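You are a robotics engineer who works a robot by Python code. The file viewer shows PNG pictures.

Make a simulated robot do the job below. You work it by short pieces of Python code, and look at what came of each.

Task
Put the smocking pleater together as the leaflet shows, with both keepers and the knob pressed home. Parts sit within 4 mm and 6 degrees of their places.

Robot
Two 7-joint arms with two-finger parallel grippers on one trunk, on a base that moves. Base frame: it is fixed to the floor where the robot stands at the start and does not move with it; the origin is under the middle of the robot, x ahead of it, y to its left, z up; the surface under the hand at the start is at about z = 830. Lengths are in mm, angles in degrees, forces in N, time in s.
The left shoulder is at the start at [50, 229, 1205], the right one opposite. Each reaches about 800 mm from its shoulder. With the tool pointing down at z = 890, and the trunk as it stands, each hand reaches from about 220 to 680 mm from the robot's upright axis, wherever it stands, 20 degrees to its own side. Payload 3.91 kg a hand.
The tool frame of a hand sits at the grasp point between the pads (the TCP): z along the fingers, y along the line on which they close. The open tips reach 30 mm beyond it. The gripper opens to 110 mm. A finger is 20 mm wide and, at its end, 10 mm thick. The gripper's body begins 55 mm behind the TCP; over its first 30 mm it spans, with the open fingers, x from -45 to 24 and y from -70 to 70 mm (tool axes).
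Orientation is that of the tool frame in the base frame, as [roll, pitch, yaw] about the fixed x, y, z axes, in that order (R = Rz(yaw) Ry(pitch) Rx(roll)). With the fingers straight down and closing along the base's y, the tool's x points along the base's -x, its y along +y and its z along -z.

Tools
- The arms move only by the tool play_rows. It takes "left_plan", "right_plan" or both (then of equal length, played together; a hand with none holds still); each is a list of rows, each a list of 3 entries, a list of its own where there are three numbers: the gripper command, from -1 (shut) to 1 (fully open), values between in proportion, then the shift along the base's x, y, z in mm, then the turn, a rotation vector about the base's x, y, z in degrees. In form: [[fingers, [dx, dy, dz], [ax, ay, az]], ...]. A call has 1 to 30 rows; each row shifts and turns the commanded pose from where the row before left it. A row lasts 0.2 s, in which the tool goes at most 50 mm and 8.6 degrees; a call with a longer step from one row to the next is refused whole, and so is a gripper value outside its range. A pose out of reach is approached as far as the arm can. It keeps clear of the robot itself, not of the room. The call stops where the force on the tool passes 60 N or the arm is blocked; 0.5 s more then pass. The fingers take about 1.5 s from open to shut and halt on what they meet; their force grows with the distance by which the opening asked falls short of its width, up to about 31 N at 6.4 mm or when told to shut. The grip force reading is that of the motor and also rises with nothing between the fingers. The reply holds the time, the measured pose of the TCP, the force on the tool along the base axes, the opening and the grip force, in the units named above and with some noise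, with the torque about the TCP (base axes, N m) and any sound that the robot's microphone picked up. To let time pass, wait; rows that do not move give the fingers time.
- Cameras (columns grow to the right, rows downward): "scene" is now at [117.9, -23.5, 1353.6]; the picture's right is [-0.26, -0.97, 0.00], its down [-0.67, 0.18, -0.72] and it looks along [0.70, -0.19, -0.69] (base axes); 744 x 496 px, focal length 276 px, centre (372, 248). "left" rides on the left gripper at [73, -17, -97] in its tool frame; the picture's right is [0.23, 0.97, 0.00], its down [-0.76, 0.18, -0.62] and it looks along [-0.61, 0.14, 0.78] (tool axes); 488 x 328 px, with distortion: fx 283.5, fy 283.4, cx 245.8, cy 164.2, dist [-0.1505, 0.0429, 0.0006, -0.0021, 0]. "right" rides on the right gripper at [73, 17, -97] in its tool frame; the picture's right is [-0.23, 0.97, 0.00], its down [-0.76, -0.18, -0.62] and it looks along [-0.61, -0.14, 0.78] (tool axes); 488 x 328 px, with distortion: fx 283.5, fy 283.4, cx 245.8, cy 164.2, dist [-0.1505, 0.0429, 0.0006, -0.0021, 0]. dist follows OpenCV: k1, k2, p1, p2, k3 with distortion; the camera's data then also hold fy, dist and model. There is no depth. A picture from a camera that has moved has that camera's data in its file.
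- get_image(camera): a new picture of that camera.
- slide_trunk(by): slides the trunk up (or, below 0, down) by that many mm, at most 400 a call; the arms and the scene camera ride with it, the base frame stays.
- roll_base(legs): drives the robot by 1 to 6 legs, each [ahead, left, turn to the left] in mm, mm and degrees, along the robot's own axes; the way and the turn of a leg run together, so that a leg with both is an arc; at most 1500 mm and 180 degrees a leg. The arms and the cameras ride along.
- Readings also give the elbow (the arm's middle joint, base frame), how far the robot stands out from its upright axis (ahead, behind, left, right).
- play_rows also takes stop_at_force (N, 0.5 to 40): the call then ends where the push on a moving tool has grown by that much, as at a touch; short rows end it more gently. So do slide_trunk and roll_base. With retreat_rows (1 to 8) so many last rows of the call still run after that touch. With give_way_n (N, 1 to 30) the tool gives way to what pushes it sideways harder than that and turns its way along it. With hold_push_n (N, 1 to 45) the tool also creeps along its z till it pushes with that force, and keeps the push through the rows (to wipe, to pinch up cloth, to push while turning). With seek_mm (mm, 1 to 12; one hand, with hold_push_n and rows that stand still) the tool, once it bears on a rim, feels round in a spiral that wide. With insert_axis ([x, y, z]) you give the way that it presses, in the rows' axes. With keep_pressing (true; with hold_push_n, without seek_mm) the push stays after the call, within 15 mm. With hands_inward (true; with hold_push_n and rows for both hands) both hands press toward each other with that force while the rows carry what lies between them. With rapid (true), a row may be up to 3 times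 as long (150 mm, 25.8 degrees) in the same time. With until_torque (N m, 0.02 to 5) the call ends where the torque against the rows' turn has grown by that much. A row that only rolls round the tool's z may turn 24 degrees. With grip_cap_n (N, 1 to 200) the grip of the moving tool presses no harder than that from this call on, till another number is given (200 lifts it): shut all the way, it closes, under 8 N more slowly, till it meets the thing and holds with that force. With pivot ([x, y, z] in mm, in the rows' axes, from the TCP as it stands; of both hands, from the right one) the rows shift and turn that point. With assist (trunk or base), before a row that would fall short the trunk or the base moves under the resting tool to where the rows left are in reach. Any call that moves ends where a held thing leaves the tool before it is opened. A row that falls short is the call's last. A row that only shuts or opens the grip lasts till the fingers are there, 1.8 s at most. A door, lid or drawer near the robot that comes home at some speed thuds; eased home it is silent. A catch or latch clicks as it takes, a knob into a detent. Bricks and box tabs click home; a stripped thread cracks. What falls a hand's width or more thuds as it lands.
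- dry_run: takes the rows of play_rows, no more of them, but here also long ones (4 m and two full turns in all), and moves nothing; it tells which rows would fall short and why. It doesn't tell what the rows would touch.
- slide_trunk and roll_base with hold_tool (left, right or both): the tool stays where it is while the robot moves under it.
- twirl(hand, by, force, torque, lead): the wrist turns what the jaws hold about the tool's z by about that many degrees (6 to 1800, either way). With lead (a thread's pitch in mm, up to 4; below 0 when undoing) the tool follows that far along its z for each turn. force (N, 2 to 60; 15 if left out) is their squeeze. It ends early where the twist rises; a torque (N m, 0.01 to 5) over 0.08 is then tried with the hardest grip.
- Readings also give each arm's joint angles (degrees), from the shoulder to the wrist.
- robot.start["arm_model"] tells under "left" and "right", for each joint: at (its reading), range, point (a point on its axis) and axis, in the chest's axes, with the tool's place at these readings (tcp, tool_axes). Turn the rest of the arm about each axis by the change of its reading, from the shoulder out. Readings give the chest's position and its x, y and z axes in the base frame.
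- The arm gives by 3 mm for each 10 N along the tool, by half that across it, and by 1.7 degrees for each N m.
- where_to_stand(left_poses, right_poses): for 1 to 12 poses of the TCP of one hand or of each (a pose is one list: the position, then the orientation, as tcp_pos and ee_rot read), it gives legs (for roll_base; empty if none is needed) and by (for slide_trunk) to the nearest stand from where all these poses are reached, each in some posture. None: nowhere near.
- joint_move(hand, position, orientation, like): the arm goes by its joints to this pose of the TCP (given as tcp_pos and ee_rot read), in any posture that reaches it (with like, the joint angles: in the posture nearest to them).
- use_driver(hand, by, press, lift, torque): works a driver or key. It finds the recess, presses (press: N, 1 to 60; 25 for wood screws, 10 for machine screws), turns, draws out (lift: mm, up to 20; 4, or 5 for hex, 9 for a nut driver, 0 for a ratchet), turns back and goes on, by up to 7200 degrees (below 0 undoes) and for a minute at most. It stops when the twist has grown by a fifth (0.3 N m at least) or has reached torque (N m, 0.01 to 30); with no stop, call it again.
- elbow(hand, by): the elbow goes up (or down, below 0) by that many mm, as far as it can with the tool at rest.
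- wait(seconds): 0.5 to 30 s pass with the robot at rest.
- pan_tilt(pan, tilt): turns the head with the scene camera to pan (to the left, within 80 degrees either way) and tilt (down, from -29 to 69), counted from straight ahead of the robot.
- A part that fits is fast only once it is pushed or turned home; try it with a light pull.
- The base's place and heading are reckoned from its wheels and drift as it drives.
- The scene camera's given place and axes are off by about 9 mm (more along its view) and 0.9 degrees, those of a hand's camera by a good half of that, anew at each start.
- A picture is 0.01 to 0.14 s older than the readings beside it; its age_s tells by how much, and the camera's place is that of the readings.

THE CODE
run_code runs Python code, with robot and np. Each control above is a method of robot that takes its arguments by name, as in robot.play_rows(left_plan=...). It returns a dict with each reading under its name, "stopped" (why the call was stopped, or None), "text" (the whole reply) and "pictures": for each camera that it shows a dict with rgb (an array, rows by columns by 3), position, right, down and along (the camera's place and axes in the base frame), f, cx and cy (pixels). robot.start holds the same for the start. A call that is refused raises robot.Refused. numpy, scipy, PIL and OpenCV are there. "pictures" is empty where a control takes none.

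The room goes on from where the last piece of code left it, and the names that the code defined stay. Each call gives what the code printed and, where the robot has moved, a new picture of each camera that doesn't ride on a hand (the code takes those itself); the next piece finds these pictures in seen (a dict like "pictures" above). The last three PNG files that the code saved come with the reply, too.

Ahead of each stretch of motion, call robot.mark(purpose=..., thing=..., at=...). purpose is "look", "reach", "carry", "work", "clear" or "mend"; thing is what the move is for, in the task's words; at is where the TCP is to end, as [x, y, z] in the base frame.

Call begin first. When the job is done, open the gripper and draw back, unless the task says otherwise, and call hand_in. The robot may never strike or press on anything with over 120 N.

Request:
begin()

```text
The code runs in /workdir/runs/start0.
t: 0.0
left_tcp_pos: [489.9, 118.7, 1116.0]
left_ee_rot: [-180.0, 0.0, -180.0]
left_contact_force: [0.8, -0.2, -0.2]
left_ft_torque: [0.0, 0.01, -0.02]
left_gripper_width: 110.1
left_grasp_force: 0.0
left_joint angles: [101.7, 29.7, -88.4, 88.5, -80.0, 97.6, -120.4]
left_elbow: [322.1, 366.6, 1260.8]
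right_tcp_pos: [374.4, -301.5, 1141.1]
right_ee_rot: [-179.9, 0.0, 179.8]
right_contact_force: [-0.9, 0.8, 0.6]
right_ft_torque: [-0.02, -0.02, 0.0]
right_gripper_width: 110.0
right_grasp_force: 0.0
right_joint angles: [-23.7, 122.9, 34.0, 116.5, -60.5, 82.2, -139.2]
right_elbow: [137.1, -479.9, 1361.3]
trunk travel left (down, up): [-425.0, 78.0]
robot x, y, heading: [3.1, -0.4, 0.1]
stands out: [537.0, 295.0, 427.0, 558.0]
chest position: [-0.1, 0.1, 1205.5]
chest axes: [[1.0, 0.0, 0.0], [0.0, 1.0, 0.0], [0.0, 0.0, 1.0]]
head pan, tilt: [-14.9, 43.6]
at 0 s; pictures: scene
```

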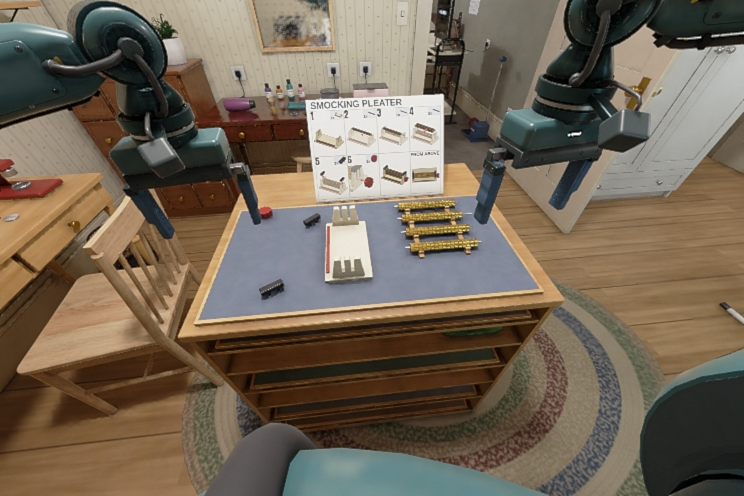

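```python
from PIL import Image
import cv2, json
print(robot.start.keys())
def up(rgb, box, s, name):
    im=Image.fromarray(rgb).crop(box)
    im=im.resize((im.width*s, im.height*s), Image.LANCZOS); im.save(name)
p=robot.get_image(camera="scene")
print(p.keys())
ps=p['pictures']['scene'] if 'pictures' in p else p
print({k:v for k,v in ps.items() if k!='rgb'})
up(ps['rgb'],(295,85,455,205),7,'a.png')
up(ps['rgb'],(230,185,500,315),5,'b.png')
pl=robot.get_image(camera="left")['pictures']['left']
pr=robot.get_image(camera="right")['pictures']['right']
print({k:v for k,v in pl.items() if k!='rgb'})
print({k:v for k,v in pr.items() if k!='rgb'})
Image.fromarray(np.hstack([pl['rgb'],pr['rgb']])).resize((1952,656),Image.LANCZOS).save('c.png')
print(robot.start['arm_model'])
```

```text
dict_keys(['stopped', 'text', 't', 'left_tcp_pos', 'left_ee_rot', 'left_contact_force', 'left_ft_torque', 'left_gripper_width', 'left_grasp_force', 'left_joint angles', 'left_elbow', 'right_tcp_pos', 'right_ee_rot', 'right_contact_force', 'right_ft_torque', 'right_gripper_width', 'right_grasp_force', 'right_joint angles', 'right_elbow', 'trunk travel left (down, up)', 'robot x, y, heading', 'stands out', 'chest position', 'chest axes', 'head pan, tilt', 'pictures', 'arm_model'])
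dict_keys(['stopped', 'text', 'taken', 'pictures'])
{'position': array([ 117.9,  -23.5, 1353.6]), 'right': array([-0.2568, -0.9665,  0.    ]), 'down': array([-0.6659,  0.1769, -0.7248]), 'along': array([ 0.7005, -0.1861, -0.689 ]), 'f': 276.4, 'cx': 372.0, 'cy': 248.0, 'age_s': 0.027}
{'position': array([ 417.1,  102.2, 1212.8]), 'right': array([-0.2278,  0.9737, -0.    ]), 'down': array([0.7612, 0.1781, 0.6235]), 'along': array([ 0.6072,  0.1421, -0.7818]), 'f': 283.5, 'cx': 245.8, 'cy': 164.2, 'fy': 283.4, 'dist': array([-0.1505,  0.0429,  0.0006, -0.0021,  0.    ]), 'model': 'radial', 'age_s': 0.017}
{'position': array([ 301.2, -284.1, 1237.6]), 'right': array([ 2.287e-01,  9.735e-01, -4.000e-04]), 'down': array([ 0.7614, -0.1785,  0.6232]), 'along': array([ 0.6067, -0.1429, -0.782 ]), 'f': 283.5, 'cx': 245.8, 'cy': 164.2, 'fy': 283.4, 'dist': array([-0.1505,  0.0429,  0.0006, -0.0021,  0.    ]), 'model': 'radial', 'age_s': 0.038}
{'left': {'at': [101.65, 29.74, -88.36, 88.54, -80.02, 97.6, -120.37], 'range': [[-66.0, 170.0], [-23.0, 147.0], [-147.0, 147.0], [2.0, 144.0], [-164.0, 164.0], [-115.0, 115.0], [-172.0, 172.0]], 'point': [[50.0, 164.6, 0.0], [50.0, 229.0, 0.0], [129.1, 275.1, 16.3], [323.2, 365.4, 56.9], [388.1, 293.7, 73.1], [490.4, 119.3, 100.2], [490.4, 119.3, 45.2]], 'axis': [[0.0, -1.0, 0.0], [-0.202, 0.0, 0.9794], [-0.8504, -0.4961, -0.1754], [0.2158, -0.0248, -0.9761], [-0.5013, 0.855, -0.1326], [0.8626, 0.5058, 0.0004], [-0.0005, 0.0001, 1.0]], 'slides': [False, False, False, False, False, False, False], 'tcp': [490.5, 119.3, -89.8], 'tool_axes': [[-1.0, -0.0003, -0.0005], [-0.0003, 1.0, -0.0001], [0.0005, -0.0001, -1.0]]}, 'right': {'at': [-23.66, 122.91, 34.0, 116.47, -60.46, 82.24, -139.23], 'range': [[-66.0, 170.0], [-23.0, 147.0], [-147.0, 147.0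], [2.0, 144.0], [-164.0, 164.0], [-115.0, 115.0], [-172.0, 172.0]], 'point': [[50.0, -164.6, 0.0], [50.0, -229.0, 0.0], [70.3, -307.1, 46.3], [136.5, -483.2, 156.2], [221.0, -433.5, 153.1], [374.3, -301.7, 125.6], [374.3, -301.7, 70.6]], 'axis': [[0.0, -1.0, 0.0], [-0.9159, 0.0, 0.4013], [0.218, -0.8396, 0.4976], [-0.2329, 0.4504, 0.8619], [0.7512, 0.6462, -0.1346], [-0.6522, 0.7581, -0.0004], [0.0005, -0.0001, -1.0]], 'slides': [False, False, False, False, False, False, False], 'tcp': [374.4, -301.7, -64.4], 'tool_axes': [[-1.0, 0.0011, -0.0005], [0.0011, 1.0, -0.0001], [0.0005, -0.0001, -1.0]]}}
at 0 s; pictures: a.png, b.png, c.png
```

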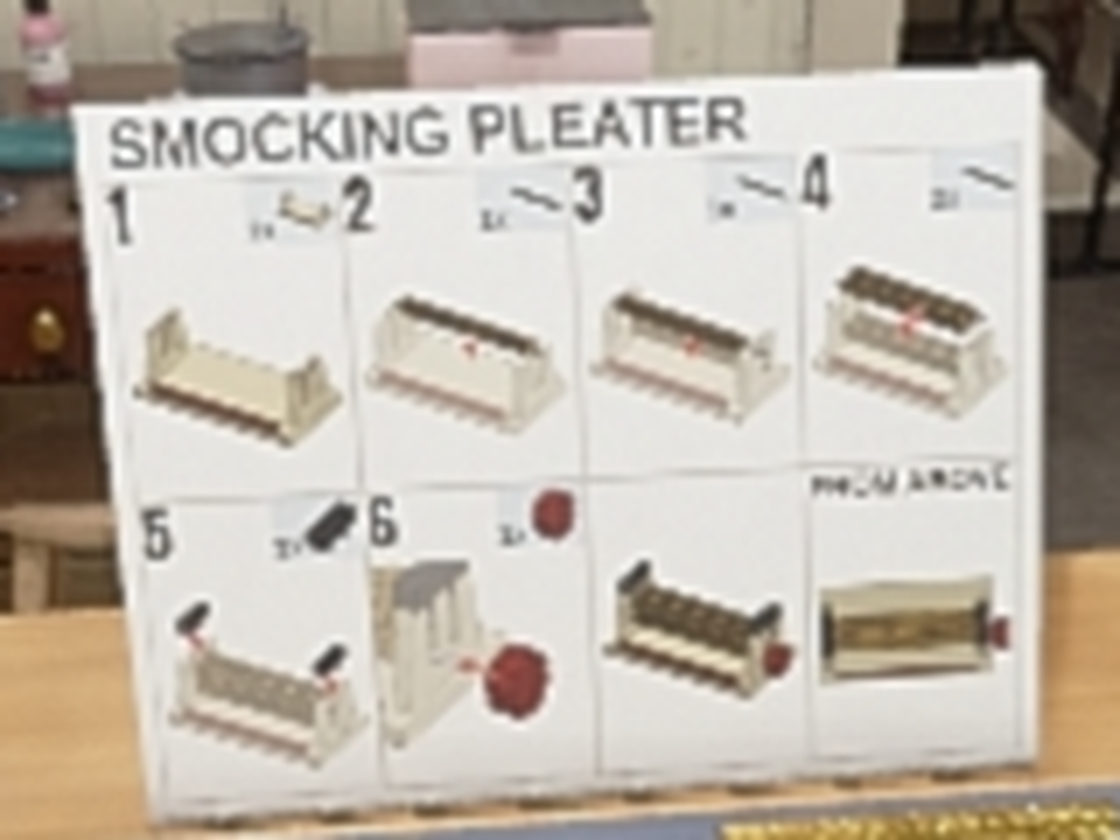

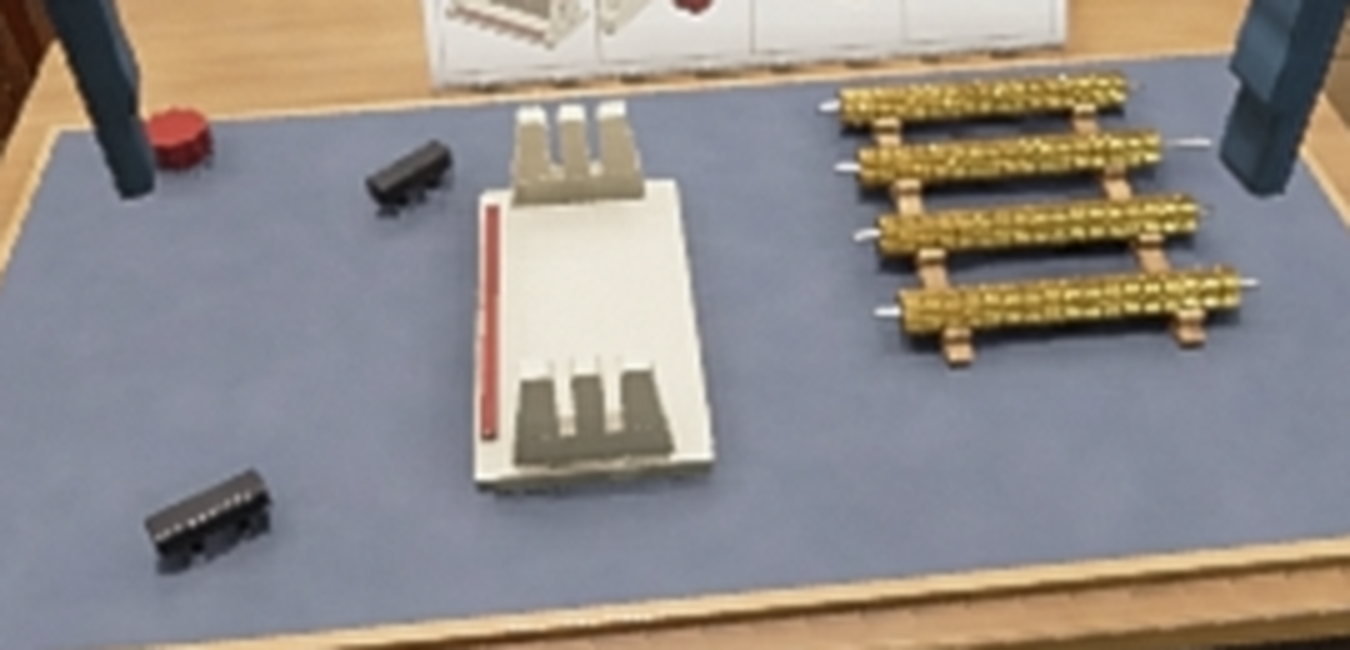

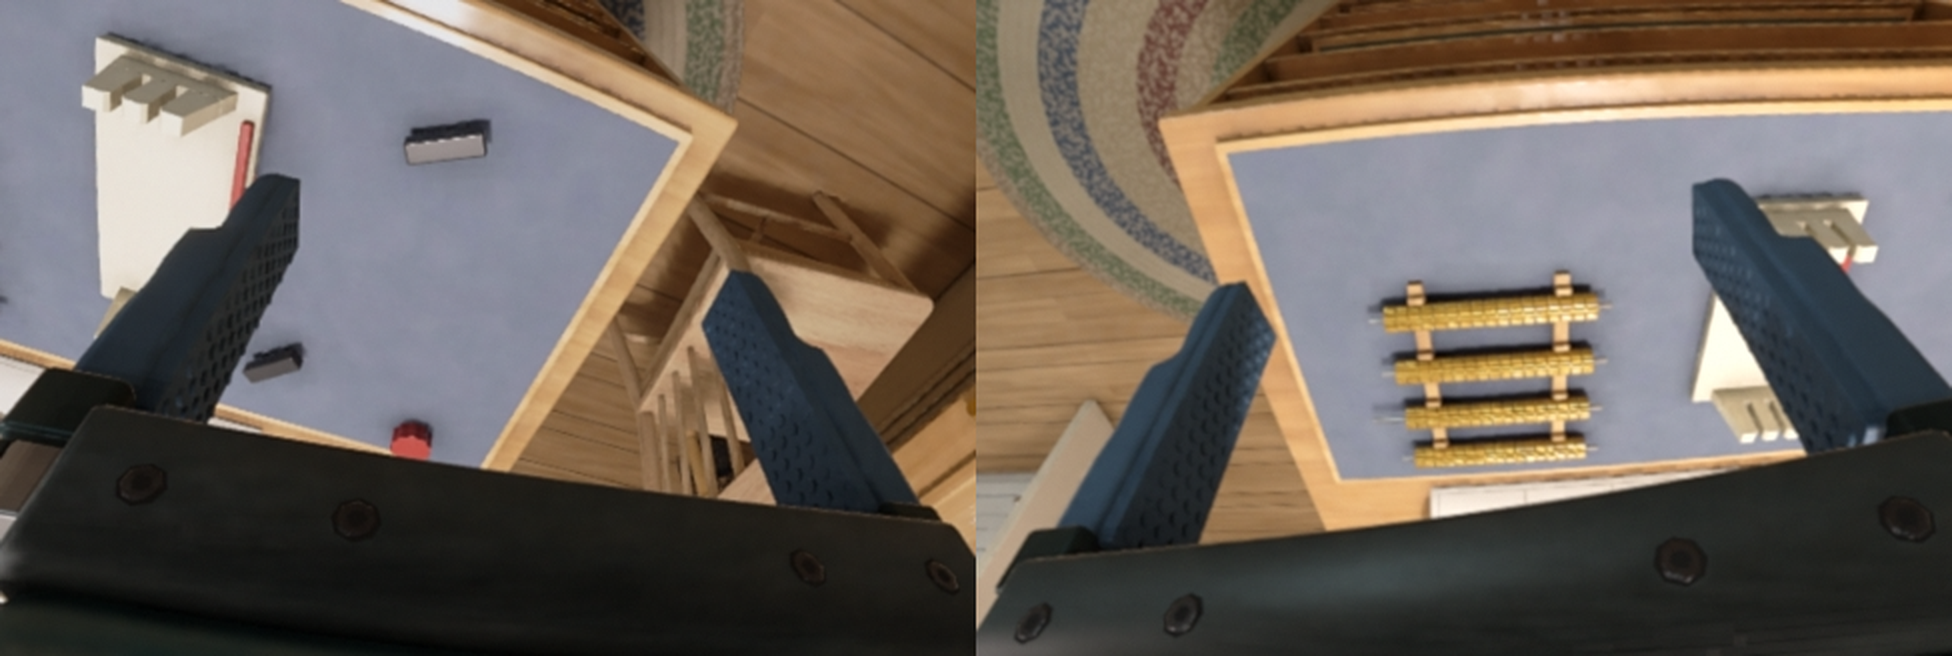

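```python
from scipy.spatial.transform import Rotation as Rot
def grab(cam,n=6):
    L=[robot.get_image(camera=cam)['pictures'][cam] for _ in range(n)]
    p=dict(L[-1]); p['rgb']=np.mean([l['rgb'].astype(float) for l in L],0).round().astype(np.uint8)
    for k in ('position','right','down','along'):
        p[k]=np.mean([l[k] for l in L],0)
    return p
def K(p): return np.array([[p['f'],0,p['cx']],[0,p.get('fy',p['f']),p['cy']],[0,0,1.]])
def RC(p): return np.array([p['right'],p['down'],p['along']]).T
def ray(p,u,v):
    if 'dist' in p:
        x,y=cv2.undistortPointsIter(np.array([[[u,v]]],float),K(p),np.array(p['dist']),None,None,(cv2.TERM_CRITERIA_COUNT|cv2.TERM_CRITERIA_EPS,50,1e-9))[0,0]
    else: x,y=(u-p['cx'])/p['f'],(v-p['cy'])/p['f']
    d=RC(p)@np.array([x,y,1.]); return np.array(p['position'],float),d/np.linalg.norm(d)
def onz(p,u,v,z):
    o,d=ray(p,u,v); return o+d*(z-o[2])/d[2]
def proj(p,P):
    P=np.atleast_2d(np.array(P,float)); c=(P-p['position'])@RC(p)
    d=np.array(p['dist']) if 'dist' in p else np.zeros(5)
    return cv2.projectPoints(c,np.zeros(3),np.zeros(3),K(p),d)[0][:,0]
def tri(*obs):
    A=np.zeros((3,3));b=np.zeros(3);rs=[]
    for p,u,v in obs:
        o,d=ray(p,u,v);M=np.eye(3)-np.outer(d,d);A+=M;b+=M@o;rs.append((o,M))
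    X=np.linalg.solve(A,b); return X,[round(float(np.linalg.norm(M@(X-o))),1) for o,M in rs]
from PIL import ImageDraw
def zoom(p,box,s,name,grid=10,pts=None):
    im=Image.fromarray(p['rgb']).crop(box); im=im.resize((im.width*s,im.height*s),Image.BICUBIC)
    d=ImageDraw.Draw(im)
    if grid:
        for u in range((box[0]//grid+1)*grid,box[2],grid):
            X=(u+.5-box[0])*s; d.line([(X,0),(X,8)],fill=(255,255,0)); d.text((X-8,9),str(u),fill=(255,255,0))
        for v in range((box[1]//grid+1)*grid,box[3],grid):
            Y=(v+.5-box[1])*s; d.line([(0,Y),(8,Y)],fill=(255,255,0)); d.text((9,Y-5),str(v),fill=(255,255,0))
    if pts is not None:
        for u,v in pts:
            X=(u+.5-box[0])*s;Y=(v+.5-box[1])*s; d.ellipse([X-2,Y-2,X+2,Y+2],outline=(0,255,0),fill=(255,0,255))
    im.save(name)
S0=grab('scene',12); L0=grab('left'); R0=grab('right')
zoom(S0,(300,90,450,205),9,'a.png',0)
zoom(S0,(245,190,385,305),9,'b.png')
zoom(S0,(385,190,495,265),11,'c.png')
```

```text
at 0 s; pictures: a.png, b.png, c.png
```

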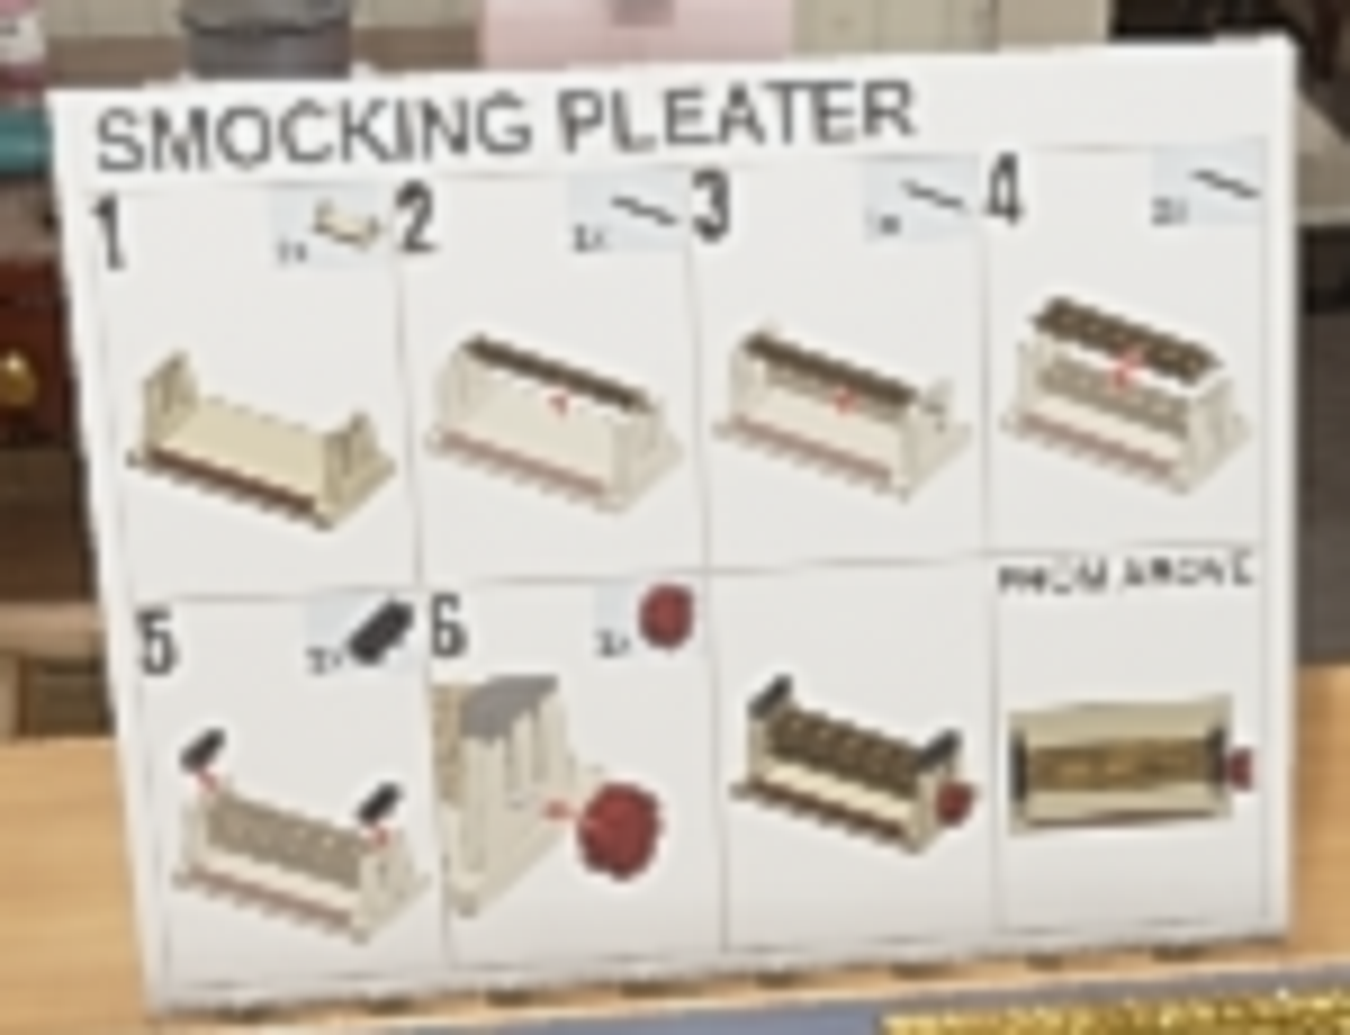

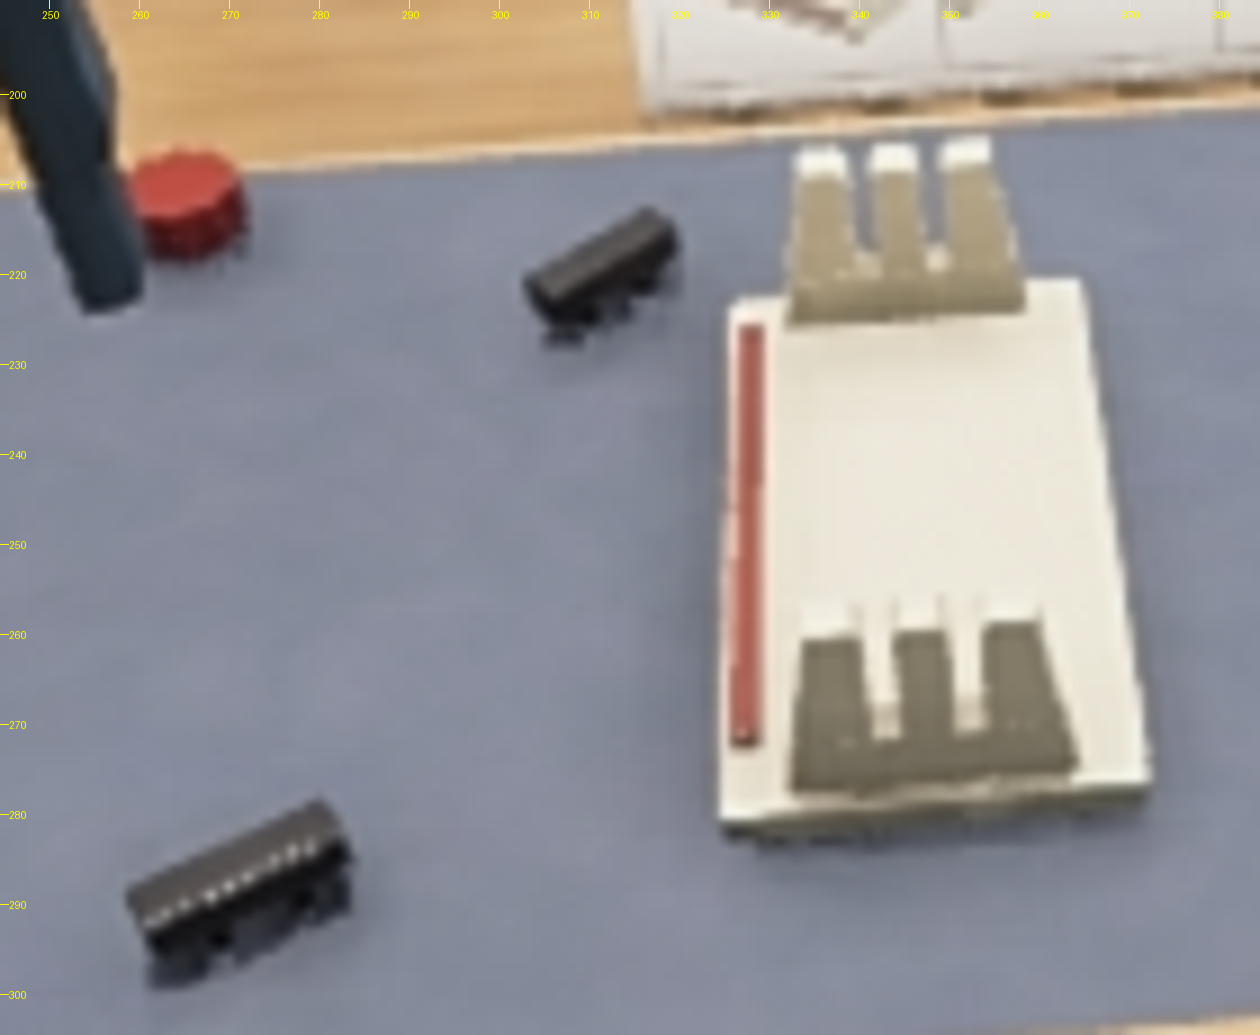

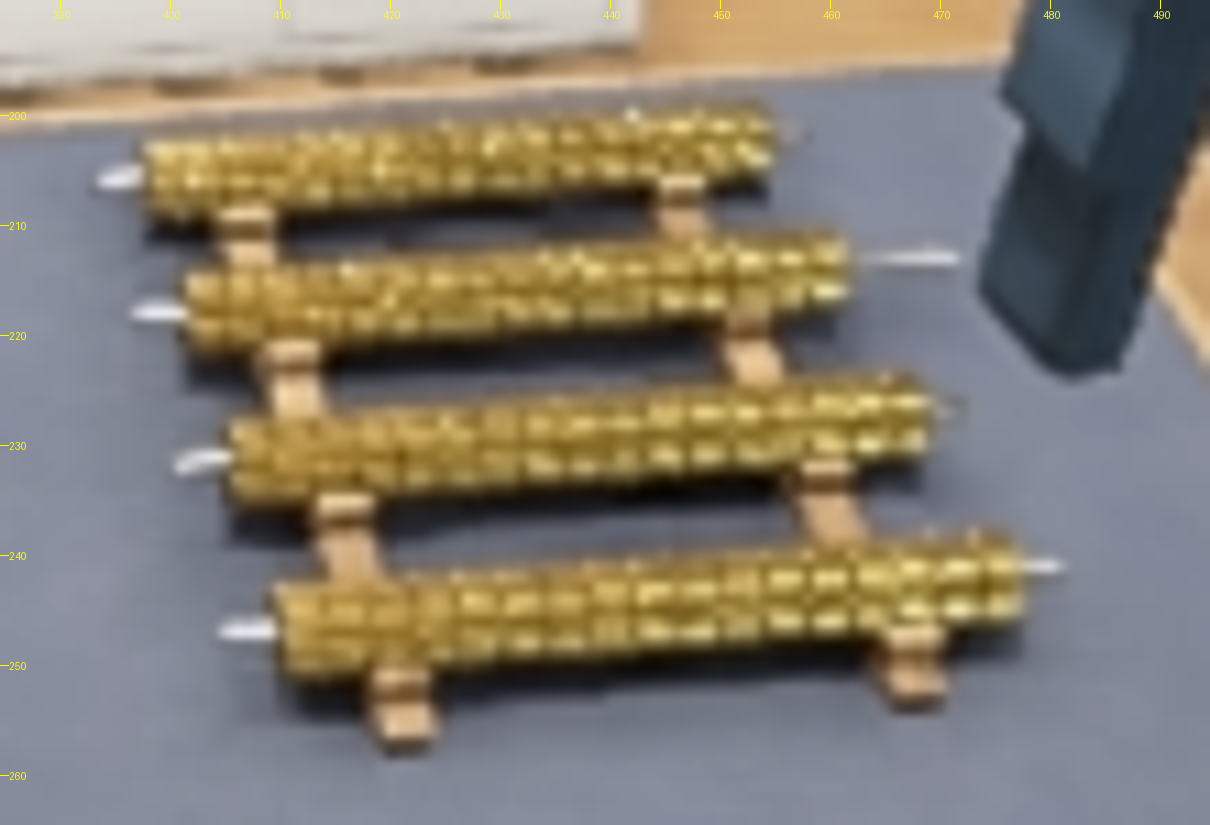

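```python
zoom(L0,(30,5,270,245),5,'a.png')
zoom(R0,(185,125,335,245),8,'b.png')
zoom(R0,(345,85,465,235),8,'c.png')
```

```text
at 0 s; pictures: a.png, b.png, c.png
```

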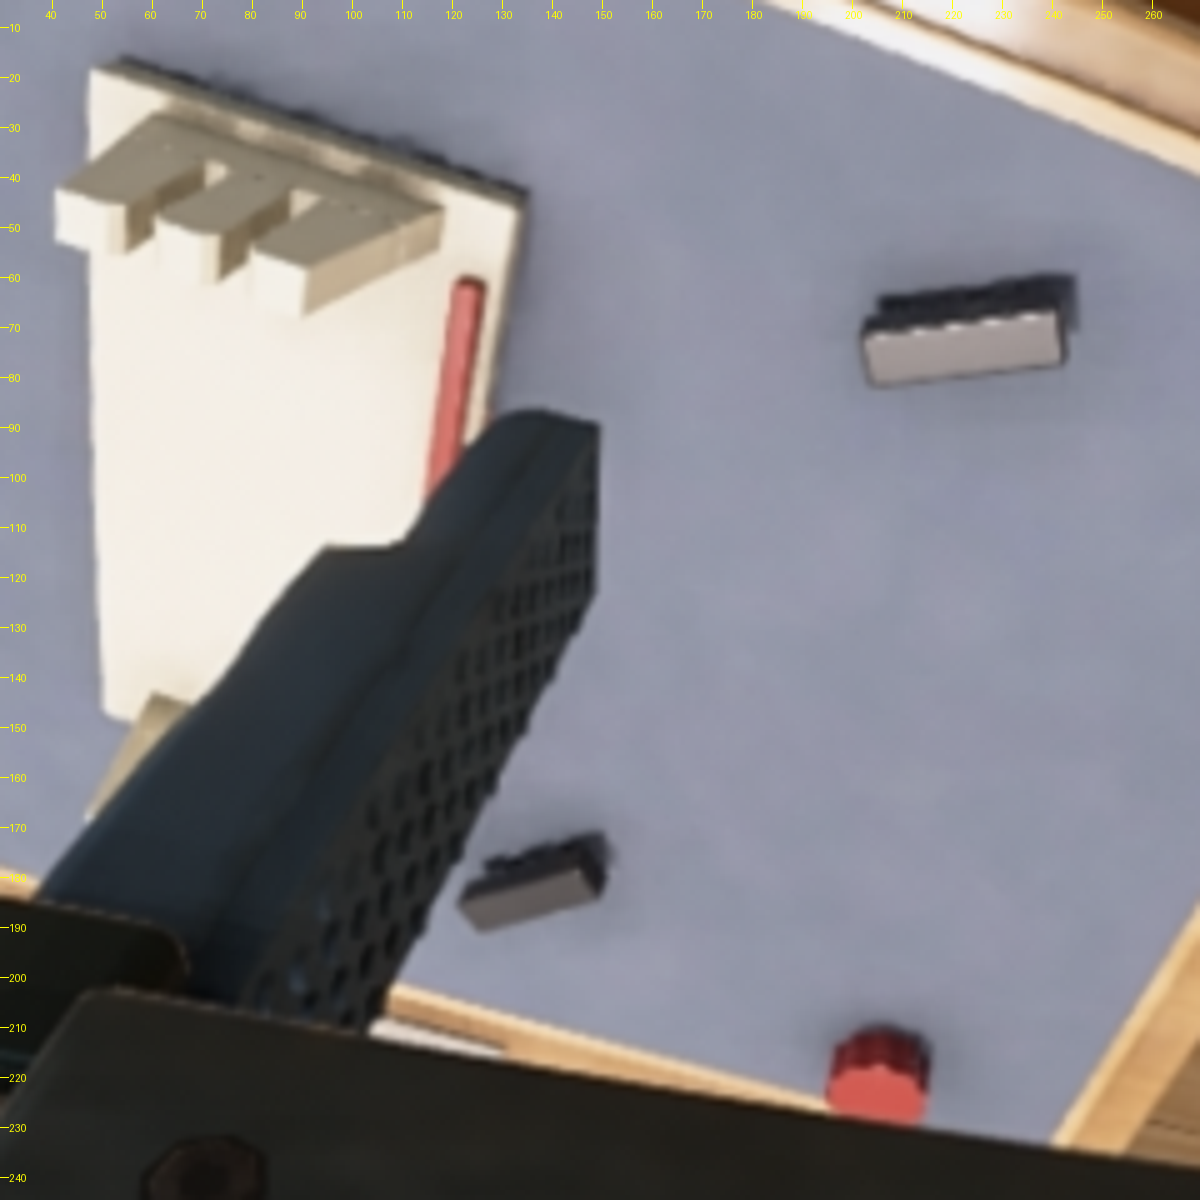

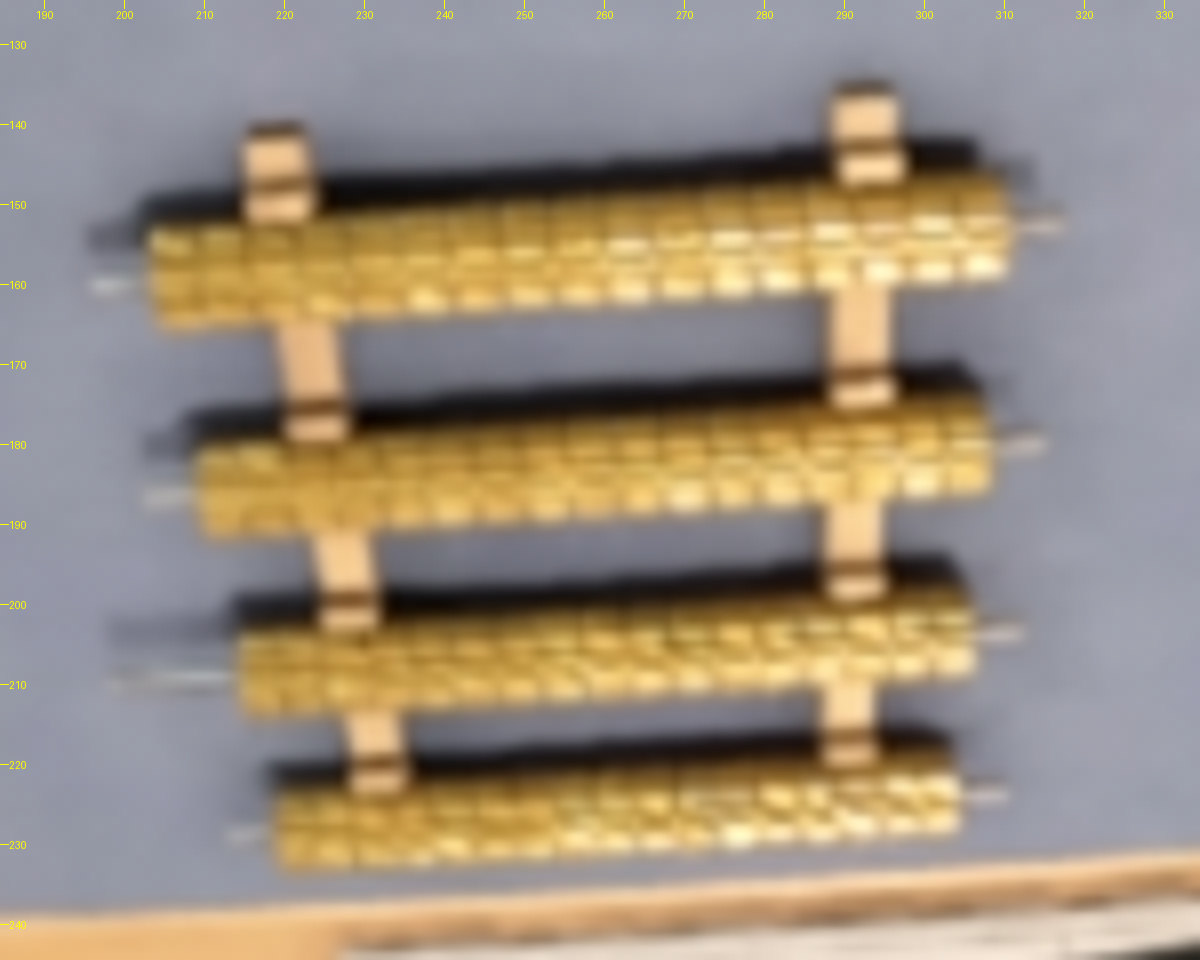

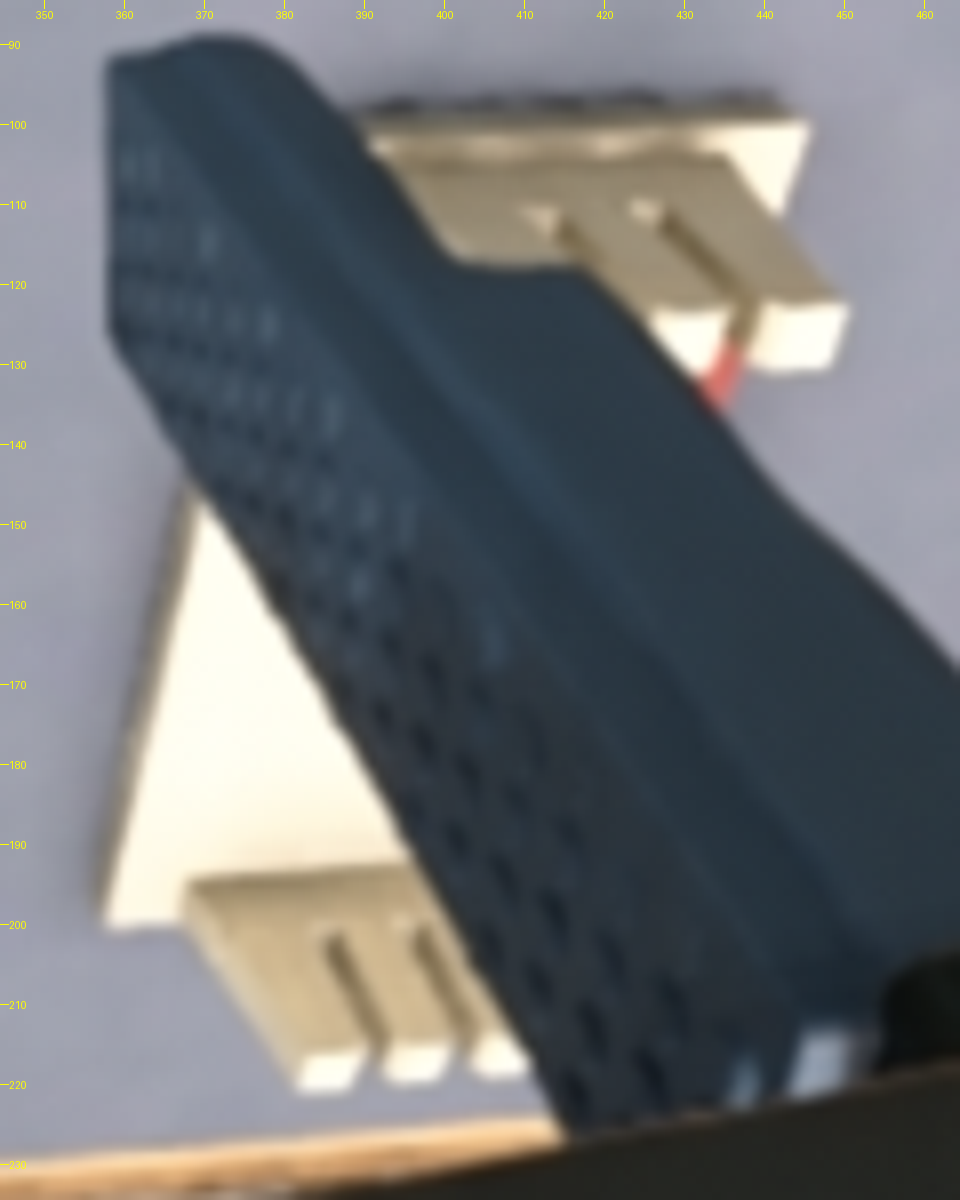

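```python
from scipy.optimize import least_squares
np.set_printoptions(precision=1,suppress=True,linewidth=150)
obs={
'bNL':{'S':(324.7,280.4),'L':(133.9,45.9),'R':(445.8,99.8)},
'bNR':{'S':(372.3,276.1),'L':(47.5,18.1)},
'bFR':{'S':(364.9,220.5),'L':(50.3,146.9),'R':(357.8,200.3)},
'cNL':{'S':(333.6,260.5),'L':(90.5,57.9),'R':(450.5,122.5)},
'cNR':{'S':(360.1,258.5),'L':(40.5,42.5)},
'cNLf':{'L':(89.9,67.7),'R':(448.3,130.6)},
'cFR':{'S':(354.7,207.8),'R':(382,216.1)},
'kAfl':{'S':(258.4,288.7),'L':(242.5,76.9)},'kAfr':{'S':(280.4,278.1),'L':(203.7,81.7)},'kAnr':{'S':(282.6,282.3),'L':(202.3,71.7)},'kAnl':{'S':(260.4,292.6),'L':(241.1,66.7)},
'kBfl':{'S':(302.6,220.5),'L':(149.7,183.5)},'kBfr':{'S':(316.8,212.4),'L':(125.7,190.7)},'kBnr':{'S':(319.5,214.5),'L':(121.5,185.1)},'kBnl':{'S':(305.2,222.7),'L':(145.5,178.1)},
'knob':{'S':(265.1,209.9),'L':(204.9,224.5)},
'r1+':{'S':(404.5,246.9),'R':(317.8,152.8)},'r1-':{'S':(481.2,240.9),'R':(195.5,160.4)},
'r2+':{'S':(400.4,231.9),'R':(315.5,180)},'r2-':{'S':(472.2,226.6),'R':(202.4,186.6)},
'r3+':{'S':(396.6,218),'R':(312.8,203.6)},'r3-':{'S':(471.8,212.9),'R':(198,209.8)},
'r4+':{'S':(393.3,206),'R':(310.8,223.8)},'r4-':{'S':(458,201.6),'R':(212.8,229)},
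}
cams={'S':S0,'L':L0,'R':R0}
def adj(p,e):
    q=dict(p); R=RC(p); q['position']=p['position']+R@e[:3]; R2=R@Rot.from_rotvec(np.radians(e[3:6])).as_matrix()
    q['right'],q['down'],q['along']=R2.T; return q
X0={}
for k,o in obs.items():
    X0[k],r=tri(*[(cams[c],*uv) for c,uv in o.items()]); print(k,X0[k],r)
names=list(obs)
def res(x):
    C={c:adj(cams[c],x[6*i:6*i+6]) for i,c in enumerate('SLR')}
    P={k:x[18+3*i:21+3*i] for i,k in enumerate(names)}
    r=[]
    for k in names:
        for c,uv in obs[k].items(): r+=list((proj(C[c],P[k])[0]-uv)/0.4)
    r+=list(x[:6]/[4,4,7,.5,.5,.5])+list(x[6:12]/[2.5,2.5,4,.3,.3,.3])+list(x[12:18]/[2.5,2.5,4,.3,.3,.3])
    for g in (['bNL','bNR','bFR'],['cNL','cNR','cNLf','cFR'],[k for k in names if k[0]=='r'],[k for k in names if k[:2] in('kA','kB')]):
        z=np.array([P[k][2] for k in g]); r+=list((z-z.mean())/0.3)
    return np.array(r)
s=least_squares(res,np.r_[np.zeros(18),np.concatenate([X0[k] for k in names])])
print(s.cost); print(np.round(s.x[:18].reshape(3,6),2).tolist())
P={k:s.x[18+3*i:21+3*i] for i,k in enumerate(names)}
for k in names: print(k,P[k])
E0={c:s.x[6*i:6*i+6] for i,c in enumerate('SLR')}
Sa=adj(S0,E0['S'])
```

```text
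bNL [544.3 -18.1 854.3] [6.0, 5.3, 0.9]
bNR [ 531.5 -131.4  848.8] [5.2, 5.2]
bFR [ 737.7 -160.9  854.6] [7.4, 6.0, 2.2]
cNL [544.8 -45.9 914.3] [4.7, 3.9, 1.1]
cNR [ 541.6 -106.5  906.5] [4.1, 4.1]
cNLf [557.  -44.5 913.1] [1.8, 1.8]
cFR [ 716.2 -135.1  922.2] [1.7, 1.7]
kAfl [551.3 125.6 864.6] [3.7, 3.7]
kAfr [569.8  77.8 863.9] [4.2, 4.2]
kAnr [557.6  73.8 861.8] [4.4, 4.4]
kAnl [538.2 120.8 865.3] [3.8, 3.8]
kBfl [779.4  10.9 856.9] [5.7, 5.7]
kBfr [813.2 -33.9 852.7] [5.9, 5.9]
kBnr [799.2 -40.4 854. ] [5.8, 5.8]
kBnl [766.7   4.2 857.8] [5.1, 5.1]
knob [883.6 120.9 842.4] [5.7, 5.7]
r1+ [ 585.9 -232.7  875.9] [0.4, 0.4]
r1- [ 549.7 -424.6  883.9] [0.1, 0.1]
r2+ [ 642.1 -241.1  877.6] [0.3, 0.3]
r2- [ 607.4 -432.4  883.1] [0.3, 0.3]
r3+ [ 700.5 -250.2  878.2] [1.0, 1.0]
r3- [ 654.5 -456.   890.3] [0.5, 0.5]
r4+ [ 756.7 -258.6  879.5] [1.0, 1.0]
r4- [ 719.7 -448.8  885.8] [1.3, 1.3]
11.551510770914051
[[-2.18, -0.04, 1.04, -0.45, -0.25, 0.0], [-0.32, 0.61, -2.2, -0.12, -0.12, -0.13], [-0.54, -0.77, 1.59, 0.07, -0.06, -0.02]]
bNL [544.7 -16.9 850.8]
bNR [ 528.7 -128.2  850.9]
bFR [ 739.2 -160.   850.9]
cNL [545.1 -45.2 911.7]
cNR [ 537.6 -102.1  911.7]
cNLf [557.4 -46.7 911.9]
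cFR [ 724.5 -132.3  911.6]
kAfl [552.3 128.2 860.2]
kAfr [570.3  79.9 860.2]
kAnr [557.   75.9 860.2]
kAnl [539.4 123.5 860.2]
kBfl [773.2  13.8 860.2]
kBfr [801.8 -29.5 860.2]
kBnr [789.4 -36.3 860.2]
kBnl [761.9   6.7 860.2]
knob [879.4 123.2 843.6]
r1+ [ 595.7 -231.8  860.2]
r1- [ 564.9 -434.1  860.2]
r2+ [ 655.2 -240.5  860.2]
r2- [ 624.7 -441.9  860.2]
r3+ [ 715.8 -250.   860.2]
r3- [ 681.6 -471.2  860.2]
r4+ [ 775.5 -258.8  860.2]
r4- [ 745.  -460.4  860.2]
at 0 s; pictures: none, as the robot has not moved
```

```python
zoom(S0,(160,280,590,460),3,'a.png',20)
La=adj(L0,E0['L']); Ra=adj(R0,E0['R'])
print('table FL',tri((Sa,179,337),(La,368,62)))
print('table FR',tri((Sa,565,300),(Ra,92,60)))
print('mat FL',tri((Sa,199,320),(La,341,71)))
print('mat FR',tri((Sa,541,289),(Ra,125,77)))
for uv in [(316,202),(443,195)]: print('leaflet bottom',onz(Sa,*uv,832))
for uv in [(262,425),(480,410)]: print('floor',onz(Sa,*uv,0))
def T(R): return Rot.from_matrix(R).as_euler('xyz',degrees=True).tolist()
print(robot.where_to_stand(right_poses=[[760,-360,887,180,0,81],[580,-333,887,180,0,81],[640,-90,905,180,0,171]]))
print(robot.where_to_stand(left_poses=[[879,123,870,180,0,171]]))
print(robot.where_to_stand(left_poses=[[781,-11,875,180,0,120]]))
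```

```text
table FL (array([501.5, 301.3, 815.9]), [1.7, 1.7])
table FR (array([ 369.6, -540.5,  825.7]), [2.4, 2.4])
mat FL (array([520.2, 259.1, 834.3]), [2.6, 2.6])
mat FR (array([ 403.7, -495.6,  839.9]), [3.2, 3.2])
leaflet bottom [898.8 -34.5 832. ]
leaflet bottom [ 829.3 -454.4  832. ]
floor [550. 352.   0.]
floor [ 365.9 -571.1    0. ]
{'stopped': None, 'text': 'legs: [[150.0, 75.0, 0.0], [0.0, 0.0, 30.0]]\nby: -100.0', 'legs': [[150.0, 75.0, 0.0], [0.0, 0.0, 30.0]], 'by': -100.0, 'pictures': {}}
{'stopped': None, 'text': 'legs: [[150.0, 75.0, 0.0], [0.0, 0.0, -60.0]]\nby: -100.0', 'legs': [[150.0, 75.0, 0.0], [0.0, 0.0, -60.0]], 'by': -100.0, 'pictures': {}}
{'stopped': None, 'text': 'legs: [[75.0, 0.0, 0.0], [0.0, 0.0, -60.0]]\nby: -100.0', 'legs': [[75.0, 0.0, 0.0], [0.0, 0.0, -60.0]], 'by': -100.0, 'pictures': {}}
at 0 s; pictures: scene, a.png
```

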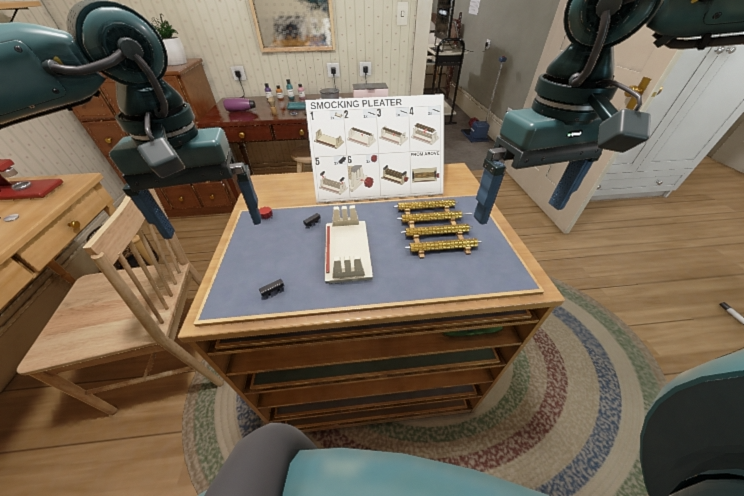

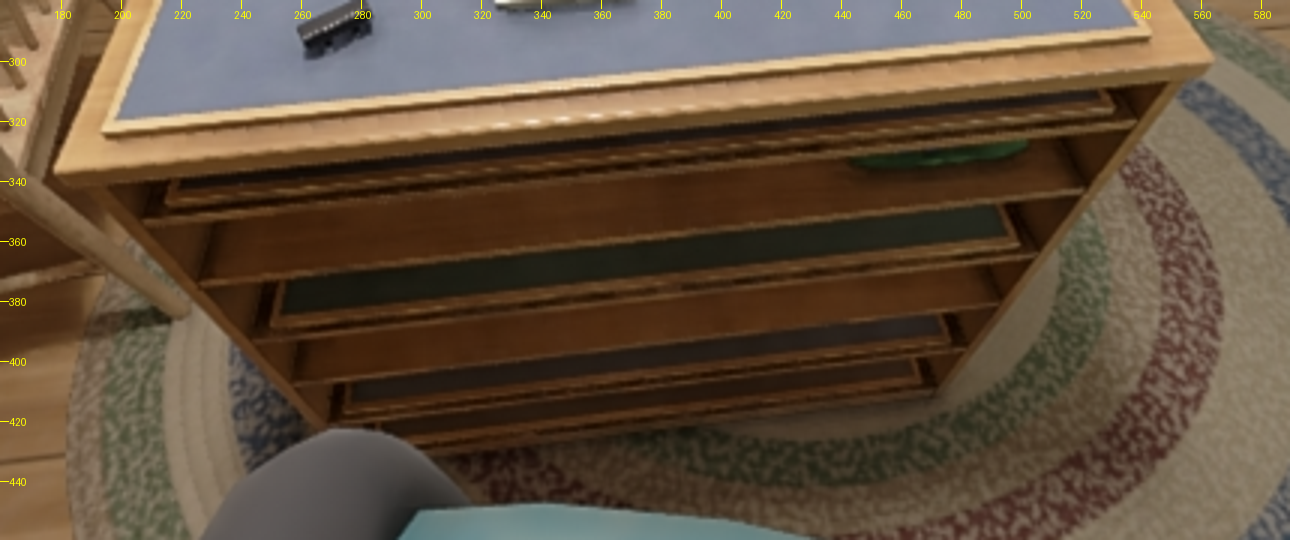

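```python
for x in (900,1000,1100):
    print(x,robot.where_to_stand(left_poses=[[x,100,900,180,0,171]],right_poses=[[x-50,-300,900,180,0,171]])['text'])
print(robot.start['text'])
zoom(S0,(180,400,460,496),4,'a.png',20)
zoom(R0,(0,0,488,120),3,'b.png',20)
```

```text
900 legs: None
by: None
1000 legs: None
by: None
1100 legs: None
by: None
t: 0.0
left_tcp_pos: [489.9, 118.7, 1116.0]
left_ee_rot: [-180.0, 0.0, -180.0]
left_contact_force: [0.8, -0.2, -0.2]
left_ft_torque: [0.0, 0.01, -0.02]
left_gripper_width: 110.1
left_grasp_force: 0.0
left_joint angles: [101.7, 29.7, -88.4, 88.5, -80.0, 97.6, -120.4]
left_elbow: [322.1, 366.6, 1260.8]
right_tcp_pos: [374.4, -301.5, 1141.1]
right_ee_rot: [-179.9, 0.0, 179.8]
right_contact_force: [-0.9, 0.8, 0.6]
right_ft_torque: [-0.02, -0.02, 0.0]
right_gripper_width: 110.0
right_grasp_force: 0.0
right_joint angles: [-23.7, 122.9, 34.0, 116.5, -60.5, 82.2, -139.2]
right_elbow: [137.1, -479.9, 1361.3]
trunk travel left (down, up): [-425.0, 78.0]
robot x, y, heading: [3.1, -0.4, 0.1]
stands out: [537.0, 295.0, 427.0, 558.0]
chest position: [-0.1, 0.1, 1205.5]
chest axes: [[1.0, 0.0, 0.0], [0.0, 1.0, 0.0], [0.0, 0.0, 1.0]]
head pan, tilt: [-14.9, 43.6]
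at 0 s; pictures: scene, a.png, b.png
```

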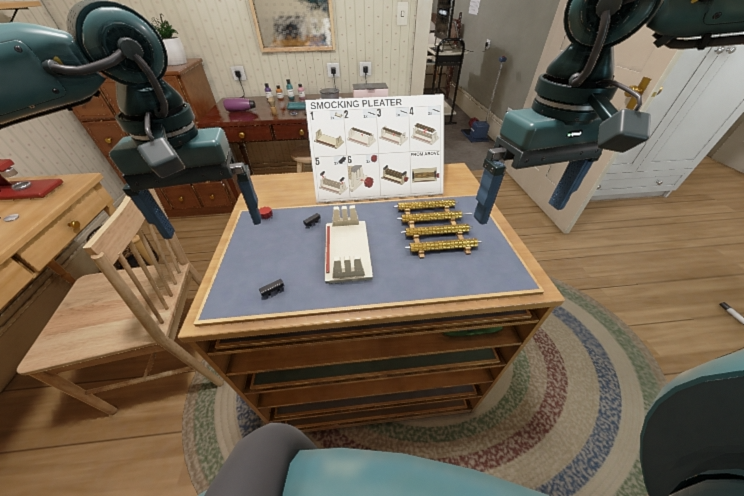

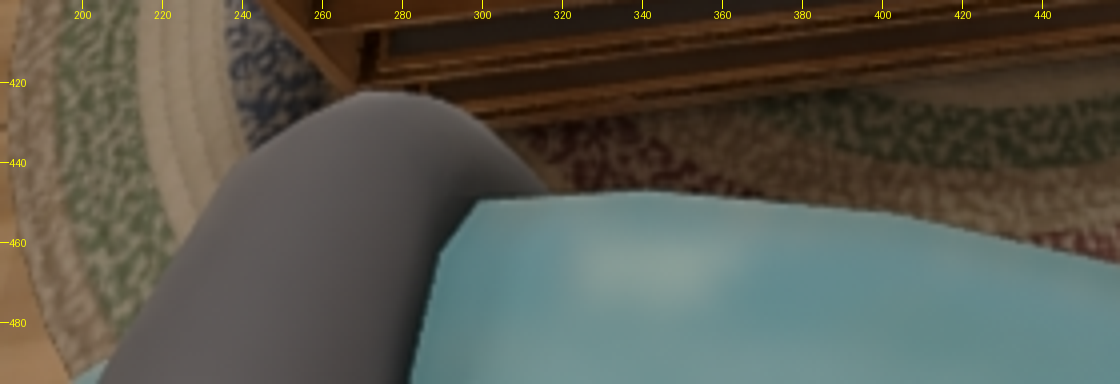

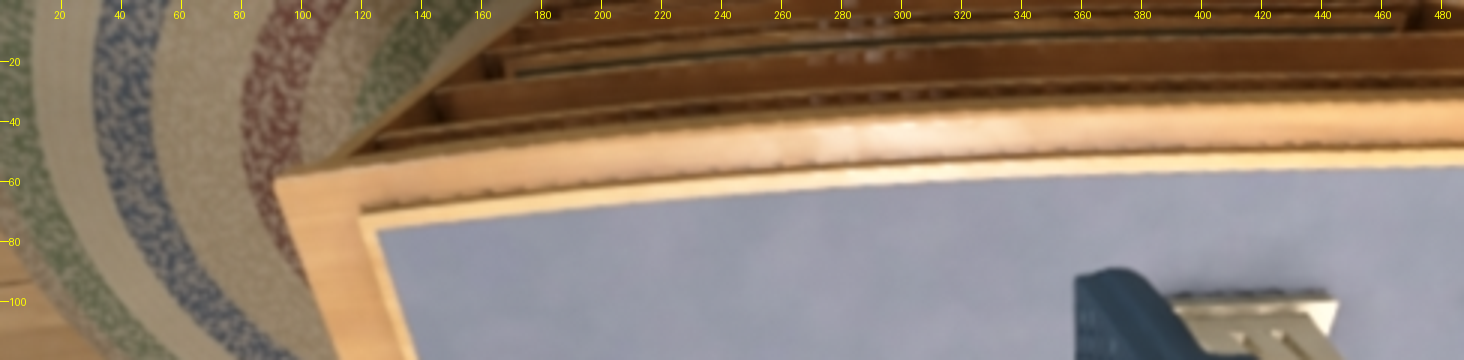

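```python
TH=np.radians(-8.7); U=np.array([np.cos(TH),np.sin(TH),0]); V=np.array([-np.sin(TH),np.cos(TH),0]); Z=np.array([0,0,1.])
def W(u,v,z): return u*U+v*V+z*Z
def uvz(p): return np.array([p@U,p@V,p[2]])
for u in (660,700,730,760,790,820):
    r=robot.where_to_stand(left_poses=[[*W(u,229,900),180,0,171]],right_poses=[[*W(u,-229,900),180,0,171]])
    print(u,r['legs'],r['by'], None if not r['legs'] else uvz(np.array([r['legs'][0][0],r['legs'][0][1],0])))
for k in names: print(k,uvz(P[k]))
```

```text
660 [[150.0, 75.0, 0.0], [0.0, 0.0, -15.0]] -100.0 [136.9  96.8   0. ]
700 [[150.0, 75.0, 0.0]] -100.0 [136.9  96.8   0. ]
730 [[150.0, 75.0, 0.0], [0.0, 0.0, -15.0]] -100.0 [136.9  96.8   0. ]
760 None None None
790 None None None
820 None None None
bNL [541.   65.7 850.8]
bNR [542.1 -46.7 850.9]
bFR [754.9 -46.3 850.9]
cNL [545.7  37.7 911.7]
cNR [546.8 -19.6 911.7]
cNLf [558.   38.1 911.9]
cFR [736.2 -21.1 911.6]
kAfl [526.5 210.3 860.2]
kAfr [551.7 165.3 860.2]
kAnr [539.1 159.3 860.2]
kAnl [514.5 203.7 860.2]
kBfl [762.2 130.6 860.2]
kBfr [797.   92.1 860.2]
kBnr [785.8  83.5 860.2]
kBnl [752.1 121.9 860.2]
knob [850.7 254.8 843.6]
r1+ [ 623.9 -139.   860.2]
r1- [ 624.1 -343.7  860.2]
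r2+ [ 684.1 -138.6  860.2]
r2- [ 684.3 -342.4  860.2]
r3+ [ 745.4 -138.9  860.2]
r3- [ 745.1 -362.6  860.2]
r4+ [ 805.7 -138.6  860.2]
r4- [ 806.1 -342.4  860.2]
at 0 s; pictures: scene
```

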